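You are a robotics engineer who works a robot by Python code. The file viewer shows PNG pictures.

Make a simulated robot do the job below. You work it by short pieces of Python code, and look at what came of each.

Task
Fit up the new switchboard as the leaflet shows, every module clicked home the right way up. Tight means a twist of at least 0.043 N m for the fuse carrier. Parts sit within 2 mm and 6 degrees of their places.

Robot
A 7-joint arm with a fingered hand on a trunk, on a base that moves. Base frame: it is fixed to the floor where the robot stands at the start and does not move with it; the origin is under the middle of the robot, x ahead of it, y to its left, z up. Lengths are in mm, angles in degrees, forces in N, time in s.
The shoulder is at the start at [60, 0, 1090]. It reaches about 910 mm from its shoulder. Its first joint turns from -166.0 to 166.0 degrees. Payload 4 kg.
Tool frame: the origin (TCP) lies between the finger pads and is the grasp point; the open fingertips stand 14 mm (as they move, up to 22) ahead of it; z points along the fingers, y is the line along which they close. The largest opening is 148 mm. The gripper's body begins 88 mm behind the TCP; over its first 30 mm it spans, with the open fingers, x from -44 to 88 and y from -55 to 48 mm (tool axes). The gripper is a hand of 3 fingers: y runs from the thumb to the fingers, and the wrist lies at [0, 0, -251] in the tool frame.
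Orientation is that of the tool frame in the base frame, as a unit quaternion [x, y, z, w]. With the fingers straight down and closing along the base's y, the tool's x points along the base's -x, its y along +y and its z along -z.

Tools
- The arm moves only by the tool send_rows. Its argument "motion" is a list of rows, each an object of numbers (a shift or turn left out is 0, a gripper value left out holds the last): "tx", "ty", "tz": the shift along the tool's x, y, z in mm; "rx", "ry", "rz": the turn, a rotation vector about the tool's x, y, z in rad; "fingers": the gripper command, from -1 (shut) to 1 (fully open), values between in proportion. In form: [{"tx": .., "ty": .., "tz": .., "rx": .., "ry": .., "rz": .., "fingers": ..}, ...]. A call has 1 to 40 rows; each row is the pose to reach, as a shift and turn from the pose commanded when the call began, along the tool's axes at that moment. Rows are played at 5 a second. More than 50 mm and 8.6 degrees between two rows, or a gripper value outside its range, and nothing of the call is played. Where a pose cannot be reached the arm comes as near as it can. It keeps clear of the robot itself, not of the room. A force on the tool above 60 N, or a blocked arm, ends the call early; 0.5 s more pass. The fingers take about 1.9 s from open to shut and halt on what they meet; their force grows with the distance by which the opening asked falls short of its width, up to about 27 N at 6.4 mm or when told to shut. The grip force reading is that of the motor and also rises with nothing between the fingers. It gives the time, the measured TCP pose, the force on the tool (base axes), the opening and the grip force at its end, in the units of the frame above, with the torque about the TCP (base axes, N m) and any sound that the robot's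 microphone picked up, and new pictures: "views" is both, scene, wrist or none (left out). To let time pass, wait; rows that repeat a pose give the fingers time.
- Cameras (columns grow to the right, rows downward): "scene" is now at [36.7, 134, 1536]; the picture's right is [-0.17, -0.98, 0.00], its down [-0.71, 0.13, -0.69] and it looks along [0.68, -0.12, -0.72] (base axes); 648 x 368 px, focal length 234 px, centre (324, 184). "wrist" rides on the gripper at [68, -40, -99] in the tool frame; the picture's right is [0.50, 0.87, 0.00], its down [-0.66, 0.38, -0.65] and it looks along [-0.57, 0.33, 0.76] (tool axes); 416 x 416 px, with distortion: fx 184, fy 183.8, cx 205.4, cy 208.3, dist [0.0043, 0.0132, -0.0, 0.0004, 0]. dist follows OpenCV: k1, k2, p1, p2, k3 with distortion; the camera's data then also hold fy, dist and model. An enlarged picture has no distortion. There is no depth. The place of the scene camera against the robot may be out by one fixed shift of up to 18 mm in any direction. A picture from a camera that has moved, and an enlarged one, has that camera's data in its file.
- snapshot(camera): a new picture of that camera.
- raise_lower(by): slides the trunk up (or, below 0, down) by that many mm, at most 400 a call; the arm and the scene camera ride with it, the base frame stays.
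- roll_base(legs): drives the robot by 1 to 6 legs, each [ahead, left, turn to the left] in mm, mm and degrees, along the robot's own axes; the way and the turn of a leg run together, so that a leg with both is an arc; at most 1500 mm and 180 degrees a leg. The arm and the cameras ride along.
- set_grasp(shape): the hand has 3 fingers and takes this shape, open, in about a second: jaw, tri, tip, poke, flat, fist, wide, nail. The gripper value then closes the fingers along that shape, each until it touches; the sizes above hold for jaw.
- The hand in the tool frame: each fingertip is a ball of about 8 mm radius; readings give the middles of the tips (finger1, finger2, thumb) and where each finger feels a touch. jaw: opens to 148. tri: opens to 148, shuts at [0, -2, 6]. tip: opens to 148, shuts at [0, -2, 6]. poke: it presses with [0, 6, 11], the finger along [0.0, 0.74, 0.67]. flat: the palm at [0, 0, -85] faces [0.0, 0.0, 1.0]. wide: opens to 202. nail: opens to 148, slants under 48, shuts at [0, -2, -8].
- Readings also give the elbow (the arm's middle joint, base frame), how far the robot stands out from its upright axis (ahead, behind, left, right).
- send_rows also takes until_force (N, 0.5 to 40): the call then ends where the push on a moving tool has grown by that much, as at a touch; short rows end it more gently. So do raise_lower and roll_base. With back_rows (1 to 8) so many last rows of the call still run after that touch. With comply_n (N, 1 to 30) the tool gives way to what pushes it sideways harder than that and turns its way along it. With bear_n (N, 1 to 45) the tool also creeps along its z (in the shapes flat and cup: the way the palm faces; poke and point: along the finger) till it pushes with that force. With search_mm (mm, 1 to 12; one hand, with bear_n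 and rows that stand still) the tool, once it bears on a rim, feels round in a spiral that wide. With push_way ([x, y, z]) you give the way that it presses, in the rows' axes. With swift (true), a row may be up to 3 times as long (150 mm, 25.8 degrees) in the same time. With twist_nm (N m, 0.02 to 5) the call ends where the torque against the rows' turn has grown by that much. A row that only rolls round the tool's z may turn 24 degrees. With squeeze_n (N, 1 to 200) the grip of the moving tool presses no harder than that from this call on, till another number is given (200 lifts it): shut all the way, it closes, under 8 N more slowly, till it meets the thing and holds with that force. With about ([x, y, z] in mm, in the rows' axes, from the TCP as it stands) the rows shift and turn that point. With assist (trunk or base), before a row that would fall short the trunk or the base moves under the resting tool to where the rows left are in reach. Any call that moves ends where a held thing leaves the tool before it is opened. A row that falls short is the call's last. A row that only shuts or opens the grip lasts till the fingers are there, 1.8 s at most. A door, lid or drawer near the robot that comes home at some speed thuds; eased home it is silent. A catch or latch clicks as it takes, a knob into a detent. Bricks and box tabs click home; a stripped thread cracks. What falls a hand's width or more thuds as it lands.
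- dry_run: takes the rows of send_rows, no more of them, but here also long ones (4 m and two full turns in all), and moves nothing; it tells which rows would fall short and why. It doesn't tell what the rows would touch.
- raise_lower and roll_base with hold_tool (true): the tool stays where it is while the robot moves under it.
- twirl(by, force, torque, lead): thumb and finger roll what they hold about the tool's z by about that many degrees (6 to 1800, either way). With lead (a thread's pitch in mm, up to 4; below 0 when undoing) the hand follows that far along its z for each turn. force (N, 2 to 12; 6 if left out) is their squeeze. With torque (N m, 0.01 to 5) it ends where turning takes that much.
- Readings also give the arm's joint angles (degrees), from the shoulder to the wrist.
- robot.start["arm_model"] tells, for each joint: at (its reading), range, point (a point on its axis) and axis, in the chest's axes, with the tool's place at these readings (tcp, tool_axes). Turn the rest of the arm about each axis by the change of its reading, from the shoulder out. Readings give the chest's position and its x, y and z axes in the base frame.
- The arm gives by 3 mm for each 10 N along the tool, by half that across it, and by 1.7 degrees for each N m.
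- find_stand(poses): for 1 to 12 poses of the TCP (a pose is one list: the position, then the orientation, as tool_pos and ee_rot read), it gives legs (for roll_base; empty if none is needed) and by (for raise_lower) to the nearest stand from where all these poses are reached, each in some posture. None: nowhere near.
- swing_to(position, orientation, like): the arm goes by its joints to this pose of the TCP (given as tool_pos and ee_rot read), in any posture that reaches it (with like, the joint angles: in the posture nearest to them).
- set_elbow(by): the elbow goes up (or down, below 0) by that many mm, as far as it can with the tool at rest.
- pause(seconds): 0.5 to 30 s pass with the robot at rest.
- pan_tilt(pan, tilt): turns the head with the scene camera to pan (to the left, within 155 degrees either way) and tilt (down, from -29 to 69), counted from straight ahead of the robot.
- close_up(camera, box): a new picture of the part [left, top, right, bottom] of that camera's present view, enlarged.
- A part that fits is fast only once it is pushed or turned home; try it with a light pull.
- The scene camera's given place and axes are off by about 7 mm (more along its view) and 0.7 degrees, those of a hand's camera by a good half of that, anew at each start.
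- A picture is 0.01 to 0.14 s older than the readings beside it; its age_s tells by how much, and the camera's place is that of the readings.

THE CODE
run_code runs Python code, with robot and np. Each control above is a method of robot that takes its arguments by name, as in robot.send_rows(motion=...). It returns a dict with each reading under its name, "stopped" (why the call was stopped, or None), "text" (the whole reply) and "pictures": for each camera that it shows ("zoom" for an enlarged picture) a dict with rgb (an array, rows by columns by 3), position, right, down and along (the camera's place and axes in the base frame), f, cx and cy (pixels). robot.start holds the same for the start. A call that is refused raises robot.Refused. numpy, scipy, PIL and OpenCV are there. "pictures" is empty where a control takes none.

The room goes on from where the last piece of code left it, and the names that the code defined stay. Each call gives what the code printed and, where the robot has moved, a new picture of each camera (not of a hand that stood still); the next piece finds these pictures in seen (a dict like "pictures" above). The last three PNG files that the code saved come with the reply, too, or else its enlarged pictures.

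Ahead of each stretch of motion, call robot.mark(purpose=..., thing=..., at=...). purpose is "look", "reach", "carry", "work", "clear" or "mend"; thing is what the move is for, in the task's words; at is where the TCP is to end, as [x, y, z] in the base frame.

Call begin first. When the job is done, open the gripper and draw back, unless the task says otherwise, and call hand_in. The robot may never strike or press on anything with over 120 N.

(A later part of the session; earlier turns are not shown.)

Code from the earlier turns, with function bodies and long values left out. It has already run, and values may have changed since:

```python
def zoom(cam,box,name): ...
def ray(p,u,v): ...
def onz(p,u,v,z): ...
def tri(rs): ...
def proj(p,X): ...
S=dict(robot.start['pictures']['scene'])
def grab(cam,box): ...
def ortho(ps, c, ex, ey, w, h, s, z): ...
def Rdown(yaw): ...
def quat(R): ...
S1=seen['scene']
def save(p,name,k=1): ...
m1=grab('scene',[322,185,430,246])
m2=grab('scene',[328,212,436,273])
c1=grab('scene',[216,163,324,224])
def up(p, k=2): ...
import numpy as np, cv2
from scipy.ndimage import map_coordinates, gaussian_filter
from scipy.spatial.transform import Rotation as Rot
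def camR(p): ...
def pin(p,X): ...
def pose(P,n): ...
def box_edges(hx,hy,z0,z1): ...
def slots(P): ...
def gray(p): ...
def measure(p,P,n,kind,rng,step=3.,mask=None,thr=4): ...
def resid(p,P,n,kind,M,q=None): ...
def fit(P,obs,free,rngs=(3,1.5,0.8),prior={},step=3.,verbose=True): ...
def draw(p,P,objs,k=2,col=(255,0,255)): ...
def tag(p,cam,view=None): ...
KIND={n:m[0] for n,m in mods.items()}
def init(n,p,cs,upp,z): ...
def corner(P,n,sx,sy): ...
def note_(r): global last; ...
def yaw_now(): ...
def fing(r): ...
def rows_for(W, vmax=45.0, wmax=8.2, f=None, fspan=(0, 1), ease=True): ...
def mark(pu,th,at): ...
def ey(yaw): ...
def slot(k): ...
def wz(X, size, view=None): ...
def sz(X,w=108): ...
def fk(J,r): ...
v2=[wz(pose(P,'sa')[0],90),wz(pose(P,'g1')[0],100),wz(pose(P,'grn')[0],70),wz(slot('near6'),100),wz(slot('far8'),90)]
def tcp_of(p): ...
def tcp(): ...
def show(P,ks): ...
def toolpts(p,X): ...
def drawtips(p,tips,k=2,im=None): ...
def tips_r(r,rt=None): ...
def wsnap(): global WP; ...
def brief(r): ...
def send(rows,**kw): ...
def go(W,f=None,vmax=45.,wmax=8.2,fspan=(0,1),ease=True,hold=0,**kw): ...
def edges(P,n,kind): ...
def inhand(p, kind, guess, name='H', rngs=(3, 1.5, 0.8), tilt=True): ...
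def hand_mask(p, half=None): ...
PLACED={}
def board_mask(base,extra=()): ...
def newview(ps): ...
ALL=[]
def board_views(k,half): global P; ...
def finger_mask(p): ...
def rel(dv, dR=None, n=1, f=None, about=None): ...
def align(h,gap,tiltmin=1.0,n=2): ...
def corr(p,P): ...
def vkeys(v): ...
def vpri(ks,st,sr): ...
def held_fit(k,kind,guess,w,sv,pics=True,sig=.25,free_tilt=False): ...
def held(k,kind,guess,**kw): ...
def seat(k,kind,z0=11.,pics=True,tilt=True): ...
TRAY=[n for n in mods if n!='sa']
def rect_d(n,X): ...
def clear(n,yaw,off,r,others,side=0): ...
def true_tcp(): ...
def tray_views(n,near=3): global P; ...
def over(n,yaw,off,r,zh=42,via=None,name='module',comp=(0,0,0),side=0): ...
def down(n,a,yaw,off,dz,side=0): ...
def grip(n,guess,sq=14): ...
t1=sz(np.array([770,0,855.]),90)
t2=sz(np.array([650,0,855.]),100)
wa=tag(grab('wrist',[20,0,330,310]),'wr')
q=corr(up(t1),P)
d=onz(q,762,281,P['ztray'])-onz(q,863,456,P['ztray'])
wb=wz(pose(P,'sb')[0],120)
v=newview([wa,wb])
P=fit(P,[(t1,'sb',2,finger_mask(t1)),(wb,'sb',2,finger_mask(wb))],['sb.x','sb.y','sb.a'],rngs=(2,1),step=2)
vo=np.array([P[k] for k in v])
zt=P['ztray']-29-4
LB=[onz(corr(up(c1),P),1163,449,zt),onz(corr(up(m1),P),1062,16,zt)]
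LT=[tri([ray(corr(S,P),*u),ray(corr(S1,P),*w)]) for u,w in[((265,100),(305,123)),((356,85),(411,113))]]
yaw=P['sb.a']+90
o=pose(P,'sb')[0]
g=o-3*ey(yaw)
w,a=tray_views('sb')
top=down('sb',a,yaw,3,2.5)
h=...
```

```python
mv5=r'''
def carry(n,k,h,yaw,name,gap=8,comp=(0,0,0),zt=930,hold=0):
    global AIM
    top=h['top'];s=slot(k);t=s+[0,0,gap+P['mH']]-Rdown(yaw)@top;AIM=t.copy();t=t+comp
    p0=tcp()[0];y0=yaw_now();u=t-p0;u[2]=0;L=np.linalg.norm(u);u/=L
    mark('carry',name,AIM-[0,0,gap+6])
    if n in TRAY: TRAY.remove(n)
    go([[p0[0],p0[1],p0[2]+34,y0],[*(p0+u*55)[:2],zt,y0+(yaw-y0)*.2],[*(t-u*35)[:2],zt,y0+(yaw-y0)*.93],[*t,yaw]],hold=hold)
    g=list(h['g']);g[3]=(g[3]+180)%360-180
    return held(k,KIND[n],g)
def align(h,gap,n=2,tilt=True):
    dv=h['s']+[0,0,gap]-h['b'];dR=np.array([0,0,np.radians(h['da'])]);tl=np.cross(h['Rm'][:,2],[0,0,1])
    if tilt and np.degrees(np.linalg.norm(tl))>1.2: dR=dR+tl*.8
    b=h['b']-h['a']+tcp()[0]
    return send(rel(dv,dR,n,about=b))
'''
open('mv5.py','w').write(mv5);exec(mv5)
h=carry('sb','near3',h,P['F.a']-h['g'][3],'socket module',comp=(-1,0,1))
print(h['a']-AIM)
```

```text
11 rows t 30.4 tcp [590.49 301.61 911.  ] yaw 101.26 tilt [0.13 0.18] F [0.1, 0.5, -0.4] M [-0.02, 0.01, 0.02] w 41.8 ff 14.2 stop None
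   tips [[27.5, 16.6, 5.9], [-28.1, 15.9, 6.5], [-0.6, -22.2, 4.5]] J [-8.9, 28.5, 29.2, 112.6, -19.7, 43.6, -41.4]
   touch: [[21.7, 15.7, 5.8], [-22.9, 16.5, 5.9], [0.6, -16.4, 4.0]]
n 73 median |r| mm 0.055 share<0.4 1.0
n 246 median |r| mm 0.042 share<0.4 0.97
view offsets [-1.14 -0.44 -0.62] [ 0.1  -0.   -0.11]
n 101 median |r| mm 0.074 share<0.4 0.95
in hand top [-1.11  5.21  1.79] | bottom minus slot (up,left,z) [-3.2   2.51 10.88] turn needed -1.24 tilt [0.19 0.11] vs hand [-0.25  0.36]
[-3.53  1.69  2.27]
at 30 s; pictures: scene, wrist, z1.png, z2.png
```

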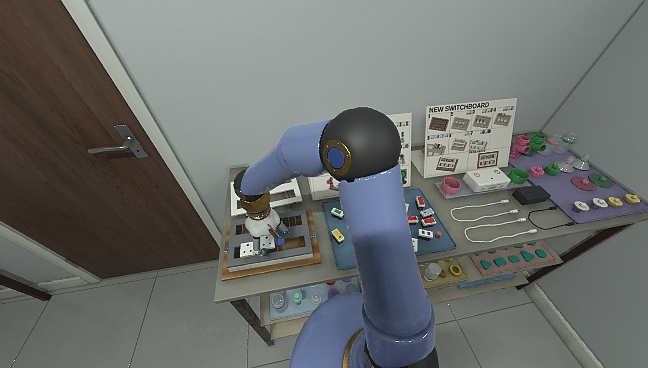

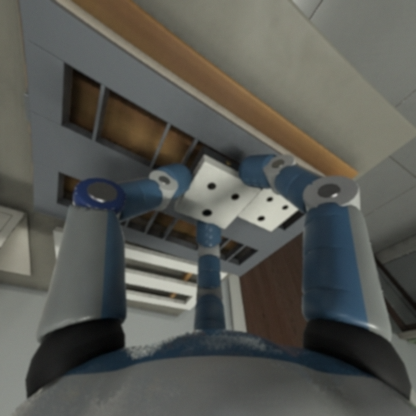

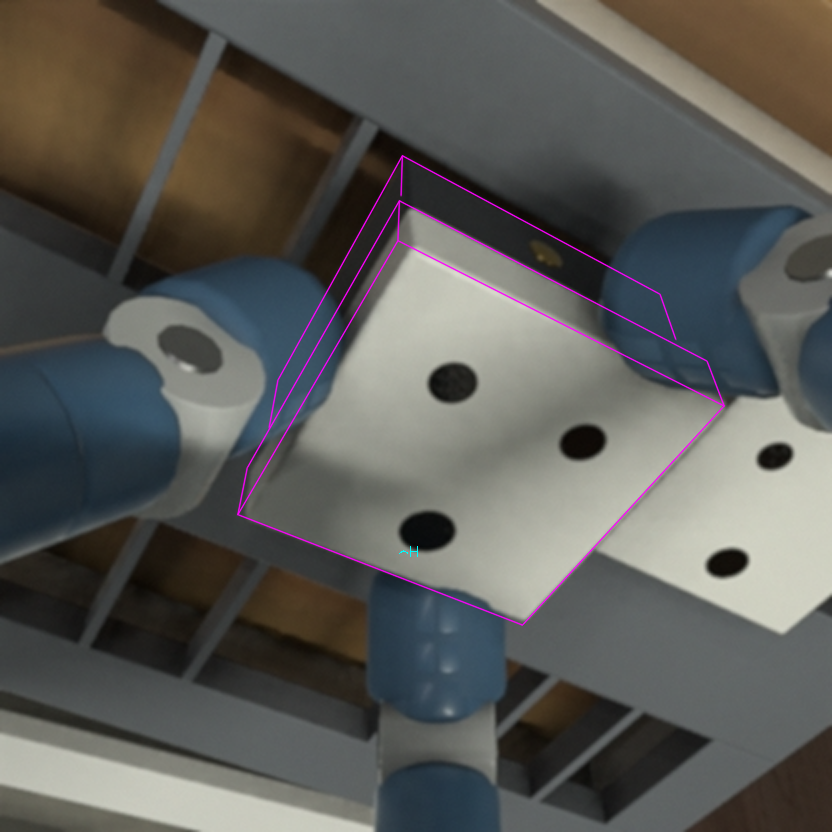

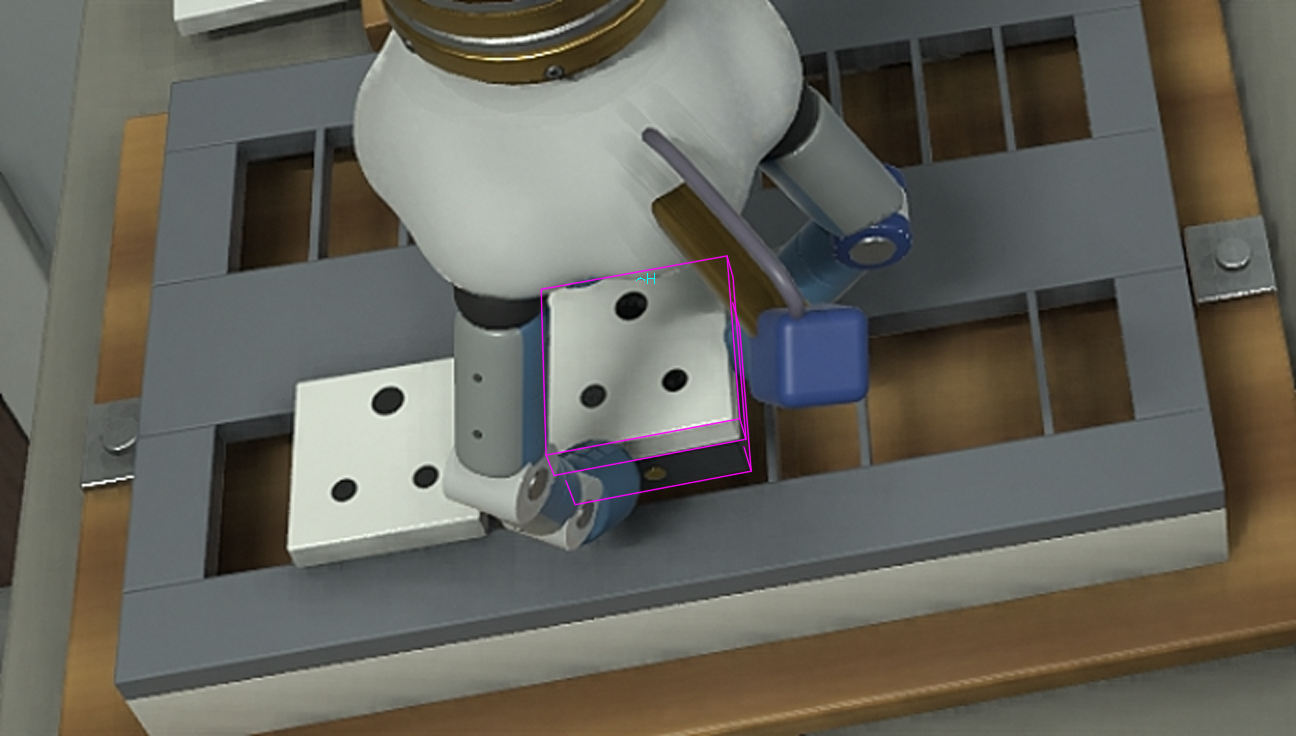

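```python
def blob(p,u,r):
    g=gray(p).mean(2);x0,y0=int(round(u[0])),int(round(u[1]));R=int(r*2.2)+3
    if x0-R<0 or y0-R<0 or x0+R>=g.shape[1] or y0+R>=g.shape[0]: return None
    a=g[y0-R:y0+R+1,x0-R:x0+R+1];lo=np.percentile(a,2);hi=np.percentile(a,60)
    if hi-lo<15: return None
    n,lab,st,cen=cv2.connectedComponentsWithStats((a<lo+.4*(hi-lo)).astype(np.uint8));best=None
    for i in range(1,n):
        x,y,w,h,A=st[i]
        if x==0 or y==0 or x+w==a.shape[1] or y+h==a.shape[0] or A<.3*np.pi*r*r or A>1.8*np.pi*r*r: continue
        d=np.linalg.norm(cen[i]-R)
        if best is None or d<best[0]: best=(d,cen[i]+[x0-R,y0-R])
    return None if best is None else best[1]
def local_pts(p,n,us,z=0):
    q=corr(p,P);o,R=pose(P,n);return np.array([R.T@(onz(q,u[0]+.5,u[1]+.5,o[2]+z)-o) for u in us])
us=[blob(v2[0],np.array(u)/2,r) for u,r in[((336,335),17),((559,360),13),((468,500),12)]]
print(local_pts(v2[0],'sa',us))
us=[blob(m1,np.array(u)/2,3) for u in[(972,221),(917,227),(906,267),(1017,258),(1007,300)]];print(us)
print(local_pts(m1,'dim',[np.array(u)/2-.25 for u in[(972,221),(917,227),(906,267),(1017,258),(1007,300)]]))
a1=blob(v2[1],np.array((310,204))/2,9);a2=blob(m2,np.array((483,402))/2,5)
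X=tri([ray(corr(v2[1],P),*(a1+.5)),ray(corr(m2,P),*(a2+.5))]);o,R=pose(P,'g2');print(R.T@(X[0]-o),X[1])
```

```text
[[12.67  0.11  0.  ]
 [-9.62 -9.46  0.  ]
 [-9.62  9.58  0.  ]]
[array([485.5, 110.5]), array([458.06, 112.69]), array([452.33, 133.47]), array([508. , 128.5]), array([503. , 149.5])]
[[ 18.52  -0.04   0.  ]
 [  9.04  15.51   0.  ]
 [ -8.4   15.55   0.  ]
 [  9.2  -15.71   0.  ]
 [ -8.75 -15.7    0.  ]]
[-12.01   0.03   2.18] [0.0, 0.0]
at 30 s; pictures: none, as the robot has not moved
```

```python
mv6=r'''
DOTS={'ds':[(12.67,0,.1,3.3),(-9.62,-9.52,.1,2.5),(-9.62,9.52,.1,2.5)],'dd':[(18.4,0,.1,1.3),(9.1,15.6,.1,1.3),(9.1,-15.6,.1,1.3),(-8.6,15.6,.1,1.3),(-8.6,-15.6,.1,1.3)],'dr':[(-12,0,2.2,2.4)]}
def dkind(n): return 'ds' if n in('sa','sb','sc') else 'dd' if n=='dim' else 'dr' if n in('r1','r2','r3','g1','g2','g3','g4','yel') else None
if '_edges2' not in globals(): _edges2=edges;_measure2=measure
def edges(P,n,kind):
    if kind in DOTS: return [((x,y,z),(x,y,z),(0,0,1),(0,0,1)) for x,y,z,r in DOTS[kind]]
    return _edges2(P,n,kind)
def measure(p,P,n,kind,rng,step=3.,mask=None,thr=4):
    if kind not in DOTS:
        M=_measure2(p,P,n,kind,rng,step,mask,thr)
        if kind in(1,2) and n!='blk' and not(n=='H' and CUR[0]=='blk') and len(M):
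            q=corr(p,P);o,R=pose(P,n);c=pin(q,o-R[:,2]*5)[0][0];g=gray(p).mean(2)
            sg=np.sign(((M[:,2:4]-c)*M[:,4:6]).sum(1))[:,None];a=M[:,2:4]+sg*M[:,4:6]*2;b=M[:,2:4]-sg*M[:,4:6]*2
            ok=map_coordinates(g,[b[:,1],b[:,0]],order=1,mode='nearest')>map_coordinates(g,[a[:,1],a[:,0]],order=1,mode='nearest')+4
            M=M[ok]
        return M
    q=corr(p,P);o,R=pose(P,n);out=[]
    for i,(x,y,z,r) in enumerate(DOTS[kind]):
        X=o+R@np.array([x,y,z])
        if mask is not None and not mask(X,q): continue
        u,d=pin(q,X);s=d[0]/q['f'];v=q['position']-X;cs=abs(v@R[:,2])/np.linalg.norm(v)
        b=blob(p,u[0],r/s*np.sqrt(cs))
        if b is None or np.linalg.norm(b-u[0])*s>max(2.5,rng*1.5): continue
        out+=[(i,0,*b,1,0,s),(i,0,*b,0,1,s)]*5
    return np.array(out).reshape(-1,7)
CUR=['sb']
def held_fit(k,kind,guess,w,sv,pics=True,sig=.3):
    a,R=w['tcp'];a=a+[P[f"{w['view']}.t{i}"] for i in range(3)];o=a+R@np.array(guess[:3]);yaw=np.degrees(np.arctan2(R[1,1],R[0,1]))
    A=yaw+guess[3];zl=Rot.from_euler('z',-A,degrees=True).apply(-R[:,2]);rx,ry=-np.degrees(zl[1]),np.degrees(zl[0])
    Q0=dict(P);Q0.update({'H.x':o[0],'H.y':o[1],'H.z':o[2],'H.a':A,'H.rx':rx,'H.ry':ry})
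    ps=[p for p in(w,sv) if p is not None];fm=[finger_mask(p) for p in ps]
    ob=[(p,'H',kind,m) for p,m in zip(ps,fm)];bb=[(p,'H','b%d'%kind,m) for p,m in zip(ps,fm)] if k is None or guess[-1]!='in' else []
    if dkind(CUR[0]): ob+=[(p,'H',dkind(CUR[0]),m) for p,m in zip(ps,fm)]
    fr=['H.x','H.y','H.z','H.a','H.rx','H.ry'];best=None
    for dy in(0,1.8,-1.5):
        Q=dict(Q0);Q['H.x']+=R[0,1]*dy;Q['H.y']+=R[1,1]*dy
        Q=fit(Q,ob,fr[:4],rngs=(2.,1.),step=2,verbose=False,prior={'H.z':(o[2],.7)})
        sc=0
        for p,n,kd,m in ob:
            M=measure(p,Q,n,kd,.6,2,m,thr=8)
            if len(M): sc+=np.exp(-(resid(p,Q,n,kd,M)/.25)**2).sum()
        if best is None or sc>best[0]: best=(sc,Q)
    Q=fit(best[1],ob+bb,fr,rngs=(.9,.6),step=2,prior={'H.rx':(rx,sig),'H.ry':(ry,sig)})
    o,Rm=pose(Q,'H');b=o-Rm[:,2]*P['mH'];s=slot(k);RF=pose(P,'F')[1]
    da=(P['F.a']-Q['H.a']+180)%360-180;top=R.T@(o-a)
    print('in hand top',top,'ang %.2f'%((Q['H.a']-yaw+180)%360-180),'| bottom minus slot (up,left,z)',RF.T@(b-s),'turn needed %.2f'%da,'tilt',np.degrees((RF.T@Rm)[:2,2]),'vs hand',np.array([Q['H.rx']-rx,Q['H.ry']-ry]))
    if pics:
        ob=[('H',kind),('H','b%d'%kind)];ims=[draw(w,Q,ob)]
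        if sv is not None:
            im=draw(sv,Q,ob);u=int(np.clip(pin(corr(sv,Q),o)[0][0,0]*2,300,1296-300));ims.append(np.pad(im[:,u-300:u+300],((0,96),(0,0),(0,0))))
        save(np.hstack(ims),'z1.png')
    return dict(b=b,s=s,da=da,Rm=Rm,top=top,a=a,R=R,g=(*top,Q['H.a']-yaw),w=w,sv=sv,e=RF.T@(b-s))
'''
open('mv6.py','w').write(mv6);exec(mv6)
h=held_fit('near3',2,h['g'],h['w'],h['sv'])
```

```text
n 156 median |r| mm 0.156 share<0.4 0.88
in hand top [-1.4   6.43  2.29] ang -89.74 | bottom minus slot (up,left,z) [-3.03  2.78 10.41] turn needed -0.42 tilt [0.45 2.  ] vs hand [-2.15  0.63]
at 30 s; pictures: z1.png
```

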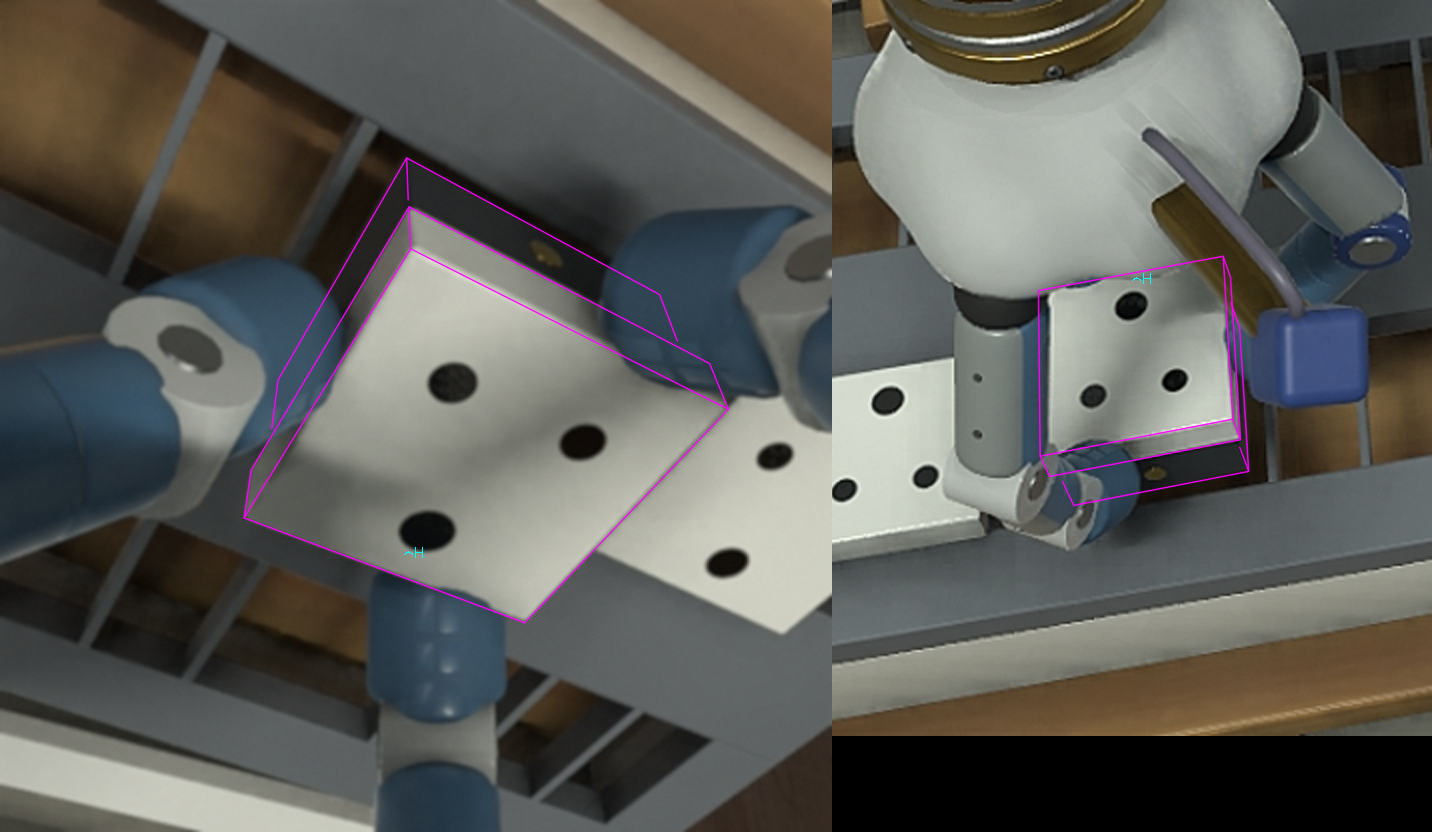

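```python
h=held_fit('near3',2,h['g'],h['w'],h['sv'],sig=1.5,pics=False)
align(h,2.5)
h=held('near3',2,h['g'],sig=1.5)
```

```text
n 157 median |r| mm 0.077 share<0.4 0.99
in hand top [-1.37  6.5   2.25] ang -89.93 | bottom minus slot (up,left,z) [-3.12  2.21 10.48] turn needed -0.23 tilt [0.54 3.26] vs hand [-3.41  0.72]
2 rows t 31.1 tcp [594.71 297.2  900.97] yaw 100.73 tilt [-0.03  2.66] F [-0.4, 0.7, -0.7] M [0.01, 0.01, 0.01] w 41.8 ff 13.8 stop None
   tips [[27.5, 16.6, 5.9], [-28.1, 15.9, 6.5], [-0.6, -22.2, 4.5]] J [-6.4, 28.8, 29.7, 114.5, -18.7, 39.5, -43.3]
   touch: [[21.8, 16.3, 5.8], [-23.3, 15.6, 6.1], [-0.2, -16.3, 5.3]]
n 78 median |r| mm 0.035 share<0.4 1.0
n 240 median |r| mm 0.05 share<0.4 0.95
view offsets [-1.61  0.67  0.64] [ 0.11 -0.01 -0.05]
n 153 median |r| mm 0.066 share<0.4 0.92
in hand top [-1.26  6.33  2.18] ang -89.88 | bottom minus slot (up,left,z) [ 0.07 -0.3   2.01] turn needed 0.25 tilt [0.19 0.19] vs hand [-2.81  0.66]
at 31 s; pictures: scene, wrist, z1.png
```

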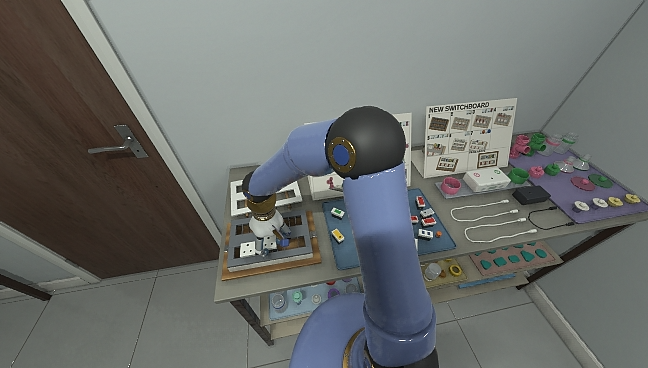

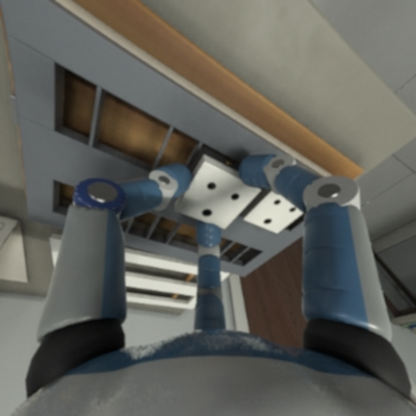

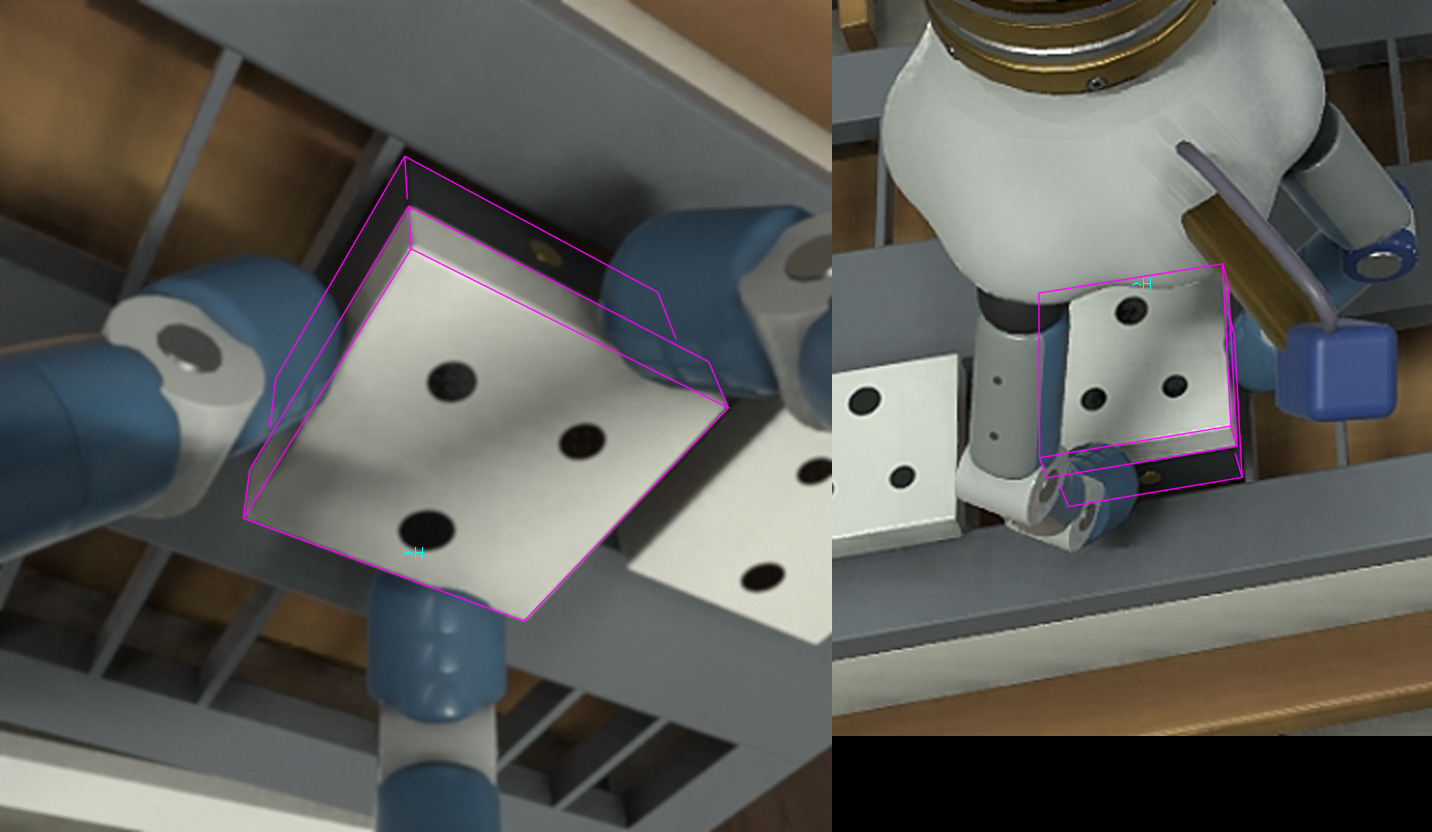

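```python
mv7=r'''
def insert(h,depth,uf=5):
    d=h['s']-h['b'];dz=d[2]-depth;dR=[0,0,np.radians(h['da'])];n=max(3,int(np.ceil(-dz/3.2)));z0=tcp()[0][2]
    rows=[rel([d[0],d[1],dz*(i+1)/n if i else -min(1.,-dz/n)],dR)[0] for i in range(n)]
    r=send(rows,until_force=uf);return r
def where(k,kind,h):
    half=(22 if kind==2 else 11,h['g'][1]-22,h['g'][1]+22);ws,sv=board_views(k,half)
    return held_fit(k,kind,(*h['g'][:4],'in'),ws[0],sv,sig=1.5)
def release(h,ropen,rshut=None,name='module',extra=0):
    s=h['s'];mark('work',name,s+[0,0,26]);top=h['b']+h['Rm'][:,2]*P['mH']
    R=tcp()[1];dR=Rot.from_matrix(Rdown(yaw_now())@R.T).as_rotvec()
    d=s-h['a'];up_=top[2]+16.5+extra-h['a'][2];f=-1 if rshut is None else fing(rshut)
    rows=[{'fingers':fing(ropen)},rel([0,0,up_*.55])[0],rel([0,0,up_])[0],rel([d[0]*.4,d[1]*.4,up_+1],dR*.4,f=f)[0],rel([d[0]*.8,d[1]*.8,up_+1],dR*.8)[0],rel([d[0],d[1],up_],dR)[0]]
    return send(rows)
def press(k,n,F=15,ztop=10.4):
    s=slot(k);z=true_tcp()[2]-(s[2]+ztop+16)
    zs=list(np.linspace(0,z-1,max(2,int(np.ceil(z/4.5))+1))[1:])+[z+2*i for i in range(1,int(F*.3/2)+5)]
    r=send([{'tz':float(t)} for t in zs],until_force=F)
    return 'snap' in r['text'] or 'click' in r['text']
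'''
open('mv7.py','w').write(mv7);exec(mv7)
r=insert(h,12)
h=where('near3',2,h)
if h['e'][2]<-6:
    release(h,38,name='socket module')
    print('snap',press('near3','sb'))
    o,_,_=seat('near3',2)
```

```text
5 rows t 32.6 tcp [594.59 297.01 887.24] yaw 101.24 tilt [-0.01  2.78] F [-0.1, 0.0, -1.1] M [-0.02, -0.01, 0.01] w 40.4 ff 14.4 stop None
   tips [[27.5, 16.6, 5.9], [-28.1, 15.9, 6.5], [-0.2, -22.3, 5.5]] J [-7.3, 30.5, 28.7, 114.9, -20.1, 37.6, -42.7]
   touch: [[21.8, 16.5, 5.9], [-23.3, 15.4, 6.4], [0.6, -16.3, 5.0]]
n 59 median |r| mm 0.058 share<0.4 0.9
n 241 median |r| mm 0.045 share<0.4 0.95
view offsets [-1.26  0.93 -0.29] [ 0.07  0.   -0.09]
n 120 median |r| mm 0.046 share<0.4 1.0
in hand top [-1.31  6.37  2.46] ang -89.86 | bottom minus slot (up,left,z) [  0.19   0.34 -12.91] turn needed -0.27 tilt [ 0.42 -0.87] vs hand [-1.86  0.95]
6 rows t 35.1 tcp [593.8  304.1  901.37] yaw 101.20 tilt [ 0.04 -0.08] F [0.1, 0.7, 0.1] M [-0.03, 0.01, 0.02] w 32.8 ff 0.0 stop None
   tips [[21.9, 11.7, 6.4], [-22.9, 12.3, 6.0], [0.4, -22.9, 6.1]] J [-9.9, 30.3, 28.3, 111.8, -20.6, 42.9, -40.7]
8 rows t 37.7 tcp [593.62 304.86 896.31] yaw 101.25 tilt [ 0.03 -0.02] F [0.5, -0.4, 2.6] M [-0.01, 0.02, 0.0] w 0.0 ff 14.4 stop stopped in row 6: the force on the tool changed by as much as was asked; the commanded pose now lies on the row's line, as far along as the tool got
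   tips [[4.9, 4.6, 7.1], [-5.9, 3.5, 5.5], [0.1, -5.2, 6.0]] J [-10.1, 30.8, 28.0, 111.8, -20.9, 42.3, -40.6]
   heard: snap
   stopped in row 6: the force on the tool changed by as much as was asked; the commanded pose now lies on the row's line, as far along as the tool got
snap True
n 99 median |r| mm 0.059 share<0.4 0.78
n 257 median |r| mm 0.044 share<0.4 0.94
view offsets [-0.62 -0.01  0.39] [ 0.05 -0.01 -0.12]
n 67 median |r| mm 0.023 share<0.4 1.0
near3 top minus slot [-0.48 -0.24 11.54] turn -0.18 tilt [0.19 0.19]
at 38 s; pictures: scene, wrist, z1.png, z2.png
```

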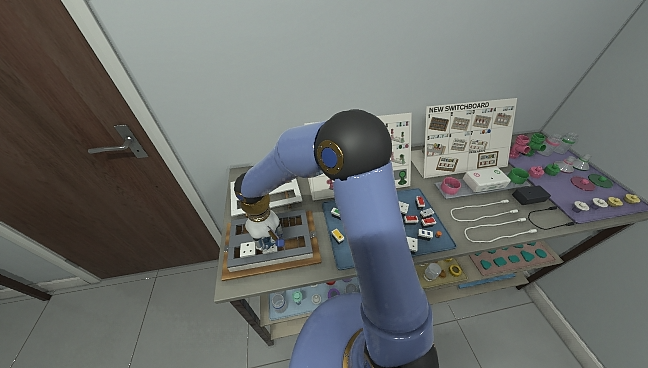

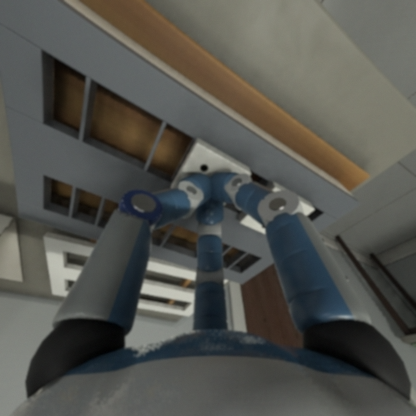

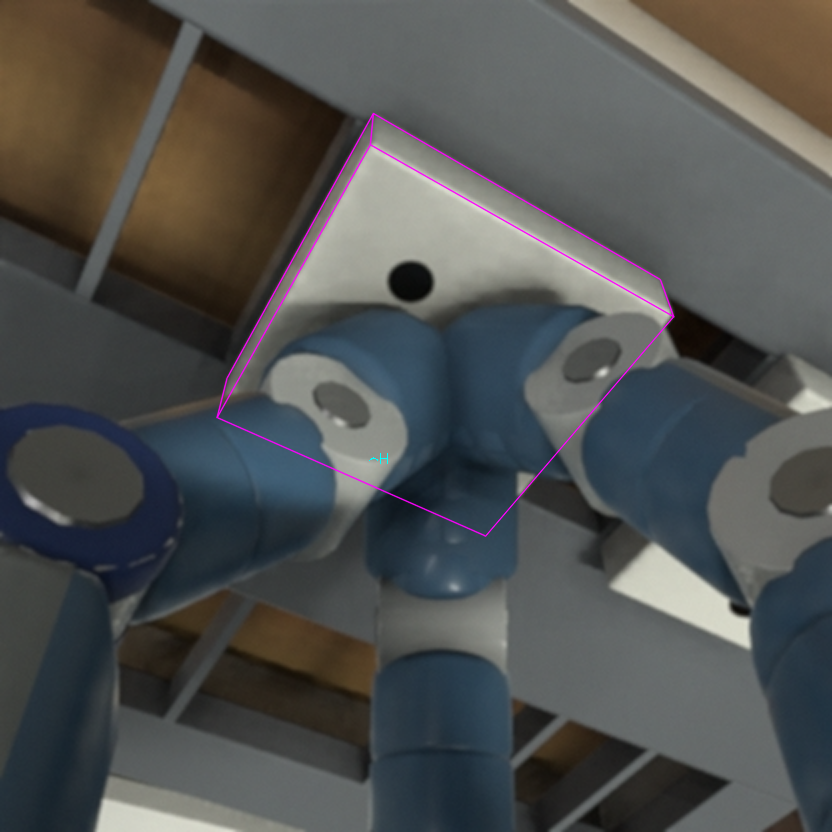

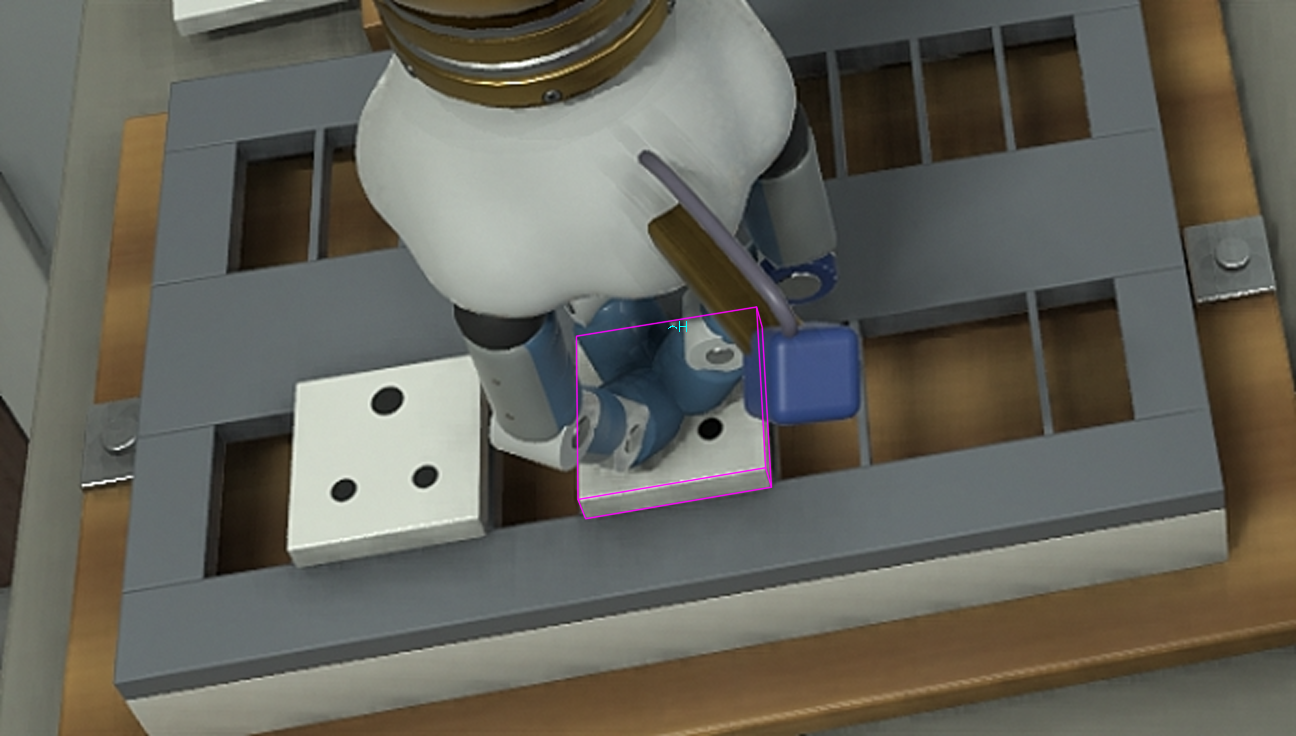

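```python
PLACED['near3']='sb'
def check(ns,pic='z3.png'):
    for n in ns:
        p=sz(pose(P,n)[0],90);M=measure(p,P,n,KIND[n],1.2,3,None,thr=8)
        r=resid(p,P,n,KIND[n],M) if len(M) else np.array([9.]);print(n,'edge points on the outline',int((abs(r)<.5).sum()),'of',len(M))
    if pic: save(draw(p,P,[(k,KIND[k]) for k in TRAY]),pic)
check(['sc'])
def seats(ks):
    out={}
    for k in ks:
        s=slot(k);p=sz(s,100);v=newview([p]);Q=fit(P,[(p,'F','frame',board_mask(hand_mask(p)))],v,rngs=(1,.6),prior={a:(0,.3) for a in v},step=4,verbose=False)
        n=PLACED[k];Q.update({'H.x':s[0],'H.y':s[1],'H.z':s[2]+10.4,'H.a':P['F.a'],'H.rx':0.,'H.ry':0.});CUR[0]=n
        ob=[(p,'H',KIND[n],hand_mask(p))]+([(p,'H',dkind(n),hand_mask(p))] if dkind(n) else [])
        Q=fit(Q,ob,['H.x','H.y','H.z','H.a'],rngs=(1,.6),step=2,prior={'H.x':(s[0],.02),'H.y':(s[1],.02)},verbose=False)
        print(k,n,'top',pose(P,'F')[1].T@(pose(Q,'H')[0]-s),'turn %.2f'%(Q['H.a']-P['F.a']))
    return p
```

```text
sc edge points on the outline 35 of 35
at 38 s; pictures: z3.png
```

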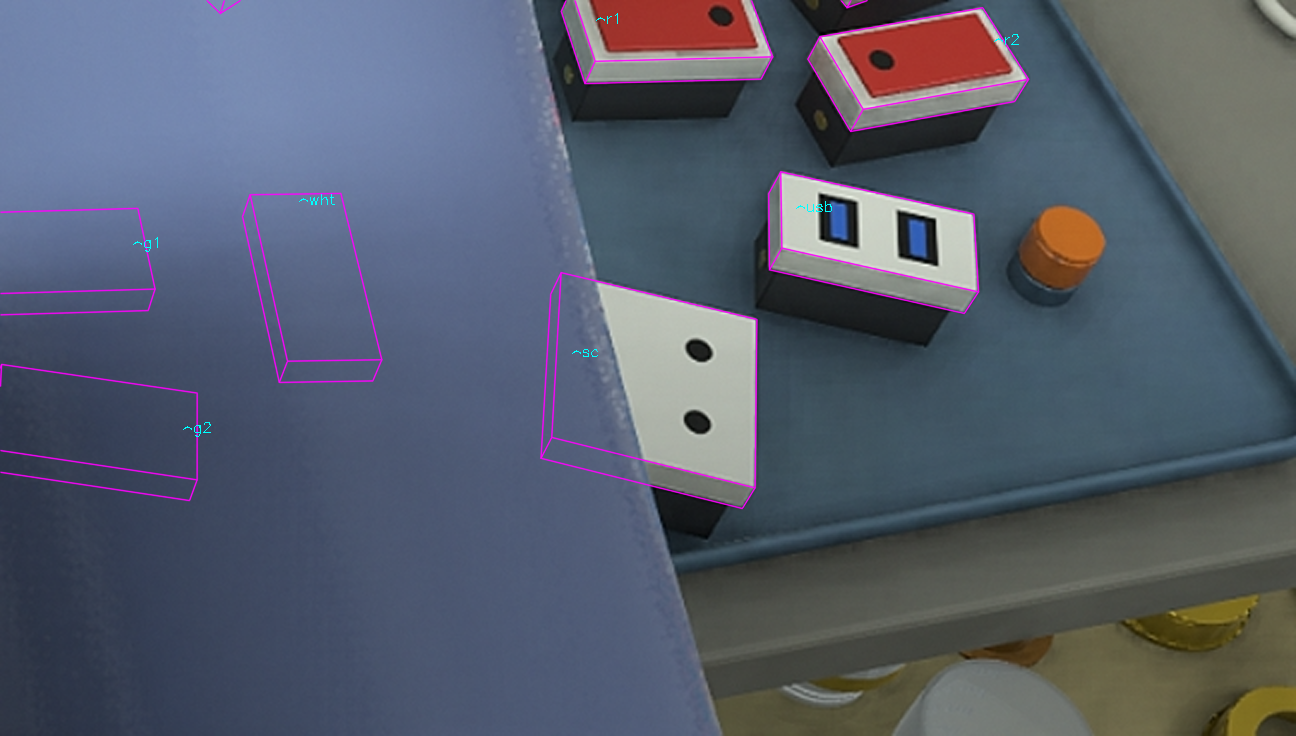

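```python
CUR[0]='sc';yaw=P['sc.a']
a=over('sc',yaw,1.5,41,zh=28,name='socket module')
p=seats(['near1','near3']);save(p,'z2.png',2);CUR[0]='sc'
if np.linalg.norm(a[:2]-(pose(P,'sc')[0]-1.5*ey(yaw))[:2])<7:
    top=down('sc',a,yaw,1.5,1.0)
    if abs(top[0])<2.5 and abs(top[2]-1)<2 and abs(last['contact_force'][2])<3:
        h=grip('sc',(-1,top[1],top[2],0))
```

```text
12 rows t 40.7 tcp [ 614.37 -151.66  880.33] yaw 74.30 tilt [-0.33  0.19] F [0.0, 0.6, 0.2] M [0.01, -0.01, -0.02] w 65.4 ff 0.0 stop None
   tips [[35.4, 19.9, 6.1], [-36.4, 20.4, 6.1], [0.3, -40.4, 6.1]] J [45.6, 23.8, 10.1, 123.9, -7.3, 33.1, -94.3]
n 99 median |r| mm 0.084 share<0.4 1.0
view offset [ 0.63 -0.03  0.57] module moved [-0.23  0.01  0.23]
tcp minus aim [-1.18  3.26 -1.69]
near1 sa top [ 0.01 -0.02 10.42] turn -0.00
near3 sb top [ 0.   -0.   10.59] turn 0.08
4 rows t 41.9 tcp [ 616.   -157.01  855.71] yaw 74.34 tilt [-0.19  0.18] F [-0.2, 0.6, -0.7] M [0.03, 0.03, 0.0] w 65.4 ff 0.1 stop None
   tips [[35.4, 19.9, 6.1], [-36.4, 20.4, 6.1], [0.3, -40.4, 6.1]] J [45.2, 27.9, 9.1, 123.6, -8.5, 29.3, -93.8]
n 93 median |r| mm 0.055 share<0.4 1.0
view offset [ 0.18  0.08 -0.38] module moved [-0.18 -0.13 -0.07]
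module top in tool [0.89 3.19 0.76] yaw err 0.16
1 rows t 43.5 tcp [ 616.02 -157.03  855.63] yaw 74.34 tilt [-0.17  0.17] F [-0.1, 0.3, -0.3] M [0.0, -0.01, -0.01] w 42.7 ff 14.5 stop None
   tips [[27.1, 14.4, 6.2], [-28.2, 15.7, 5.8], [0.1, -25.9, 4.7]] J [45.2, 27.9, 9.0, 123.7, -8.5, 29.2, -93.7]
   mean force: [0.05, -0.16, -0.04]
   touch: [[22.3, 13.8, 5.7], [-23.6, 15.5, 6.3], [1.1, -21.5, 5.1]]
n 100 median |r| mm 0.052 share<0.4 1.0
in hand top [-1.17  2.09 -0.41] ang -0.30 | bottom minus slot (up,left,z) [ -64.52 -523.89  -41.68] turn needed -62.93 tilt [0.46 0.52] vs hand [-0.05  0.79]
at 44 s; pictures: scene, wrist, z2.png, z1.png
```

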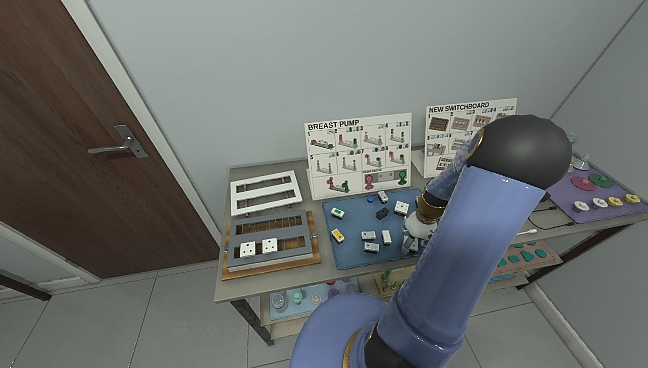

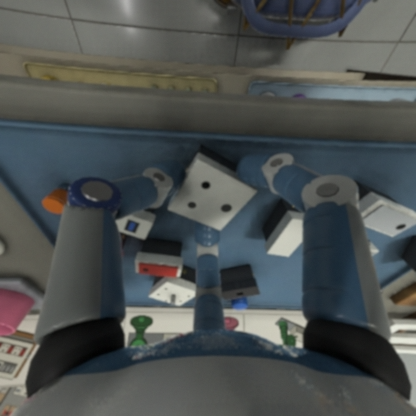

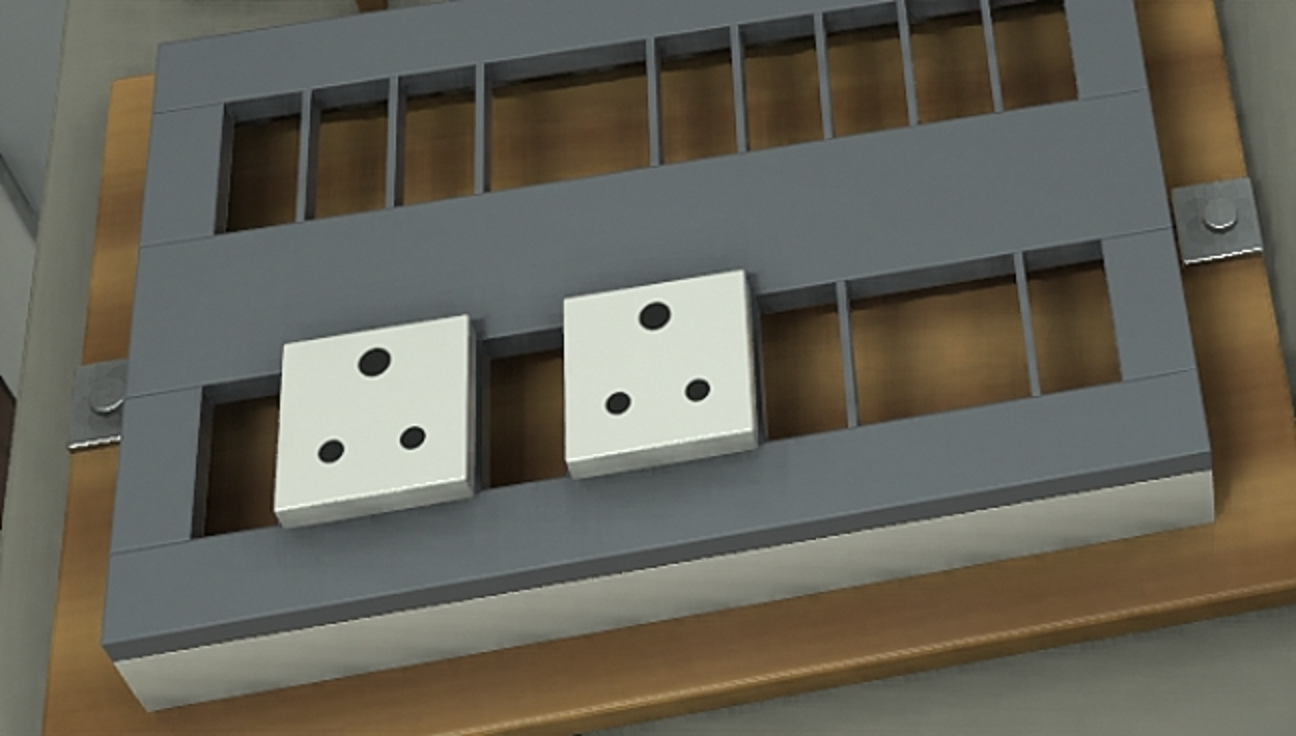

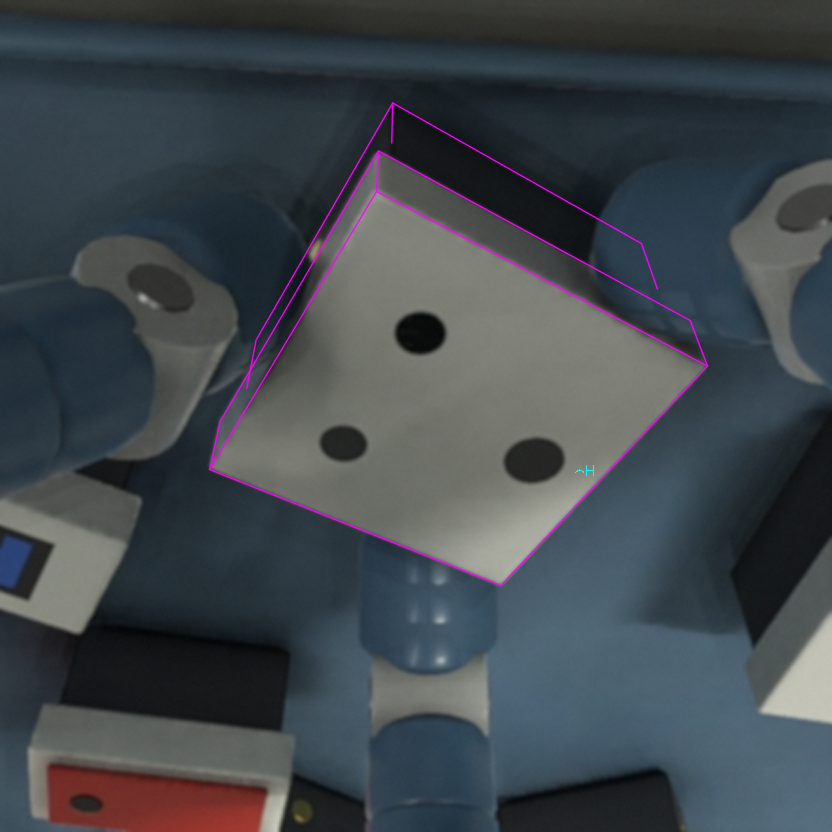

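```python
_held=held
def held(k,kind,guess,sig=1.5,**kw): return _held(k,kind,guess,sig=sig,**kw)
h['top']=h['top']+[0,1.2,0];h['g']=(*h['top'],h['g'][3])
h=carry('sc','near5',h,P['F.a']-((h['g'][3]+180)%360-180),'socket module')
print(h['a']-AIM)
align(h,2.5)
h=held('near5',2,h['g'])
```

```text
12 rows t 46.4 tcp [605.73 239.19 903.52] yaw 11.18 tilt [ 0.01 -0.39] F [0.4, -0.7, 0.2] M [0.01, 0.04, -0.01] w 42.2 ff 14.2 stop None
   tips [[27.4, 15.3, 5.6], [-28.2, 15.7, 5.8], [-0.2, -24.8, 5.4]] J [-13.8, 23.8, 12.9, 118.5, -8.8, 38.8, 31.7]
   touch: [[21.9, 14.8, 6.1], [-23.6, 14.7, 6.3], [0.1, -19.9, 4.8]]
n 32 median |r| mm 0.034 share<0.4 0.94
n 182 median |r| mm 0.068 share<0.4 0.93
view offsets [ 0.15 -0.76 -0.93] [-0.09 -0.13  0.26]
n 117 median |r| mm 0.071 share<0.4 0.96
in hand top [-1.07  3.21 -0.87] ang 0.04 | bottom minus slot (up,left,z) [ 2.26 -0.91  5.75] turn needed -0.11 tilt [ 1.75 -0.  ] vs hand [0.39 1.69]
[ 3.37 -0.36 -2.72]
2 rows t 47.3 tcp [604.55 237.8  900.72] yaw 11.11 tilt [1.64 0.01] F [0.7, 0.4, -0.9] M [0.02, -0.03, 0.0] w 42.3 ff 13.8 stop None
   tips [[27.4, 15.3, 5.6], [-28.2, 16.1, 5.9], [-0.2, -24.8, 5.4]] J [-14.6, 22.9, 12.4, 120.5, -9.8, 36.0, 33.0]
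   touch: [[23.2, 14.9, 5.9], [-23.9, 15.9, 5.0], [0.3, -19.6, 4.6]]
n 32 median |r| mm 0.026 share<0.4 0.91
n 179 median |r| mm 0.063 share<0.4 0.92
view offsets [-0.82 -0.26 -0.32] [-0.23 -0.24  0.38]
n 116 median |r| mm 0.06 share<0.4 0.96
in hand top [-1.15  3.83 -0.82] ang -0.23 | bottom minus slot (up,left,z) [ 1.17 -1.45  3.61] turn needed 0.23 tilt [0.57 0.02] vs hand [0.28 2.18]
at 47 s; pictures: scene, wrist, z1.png
```

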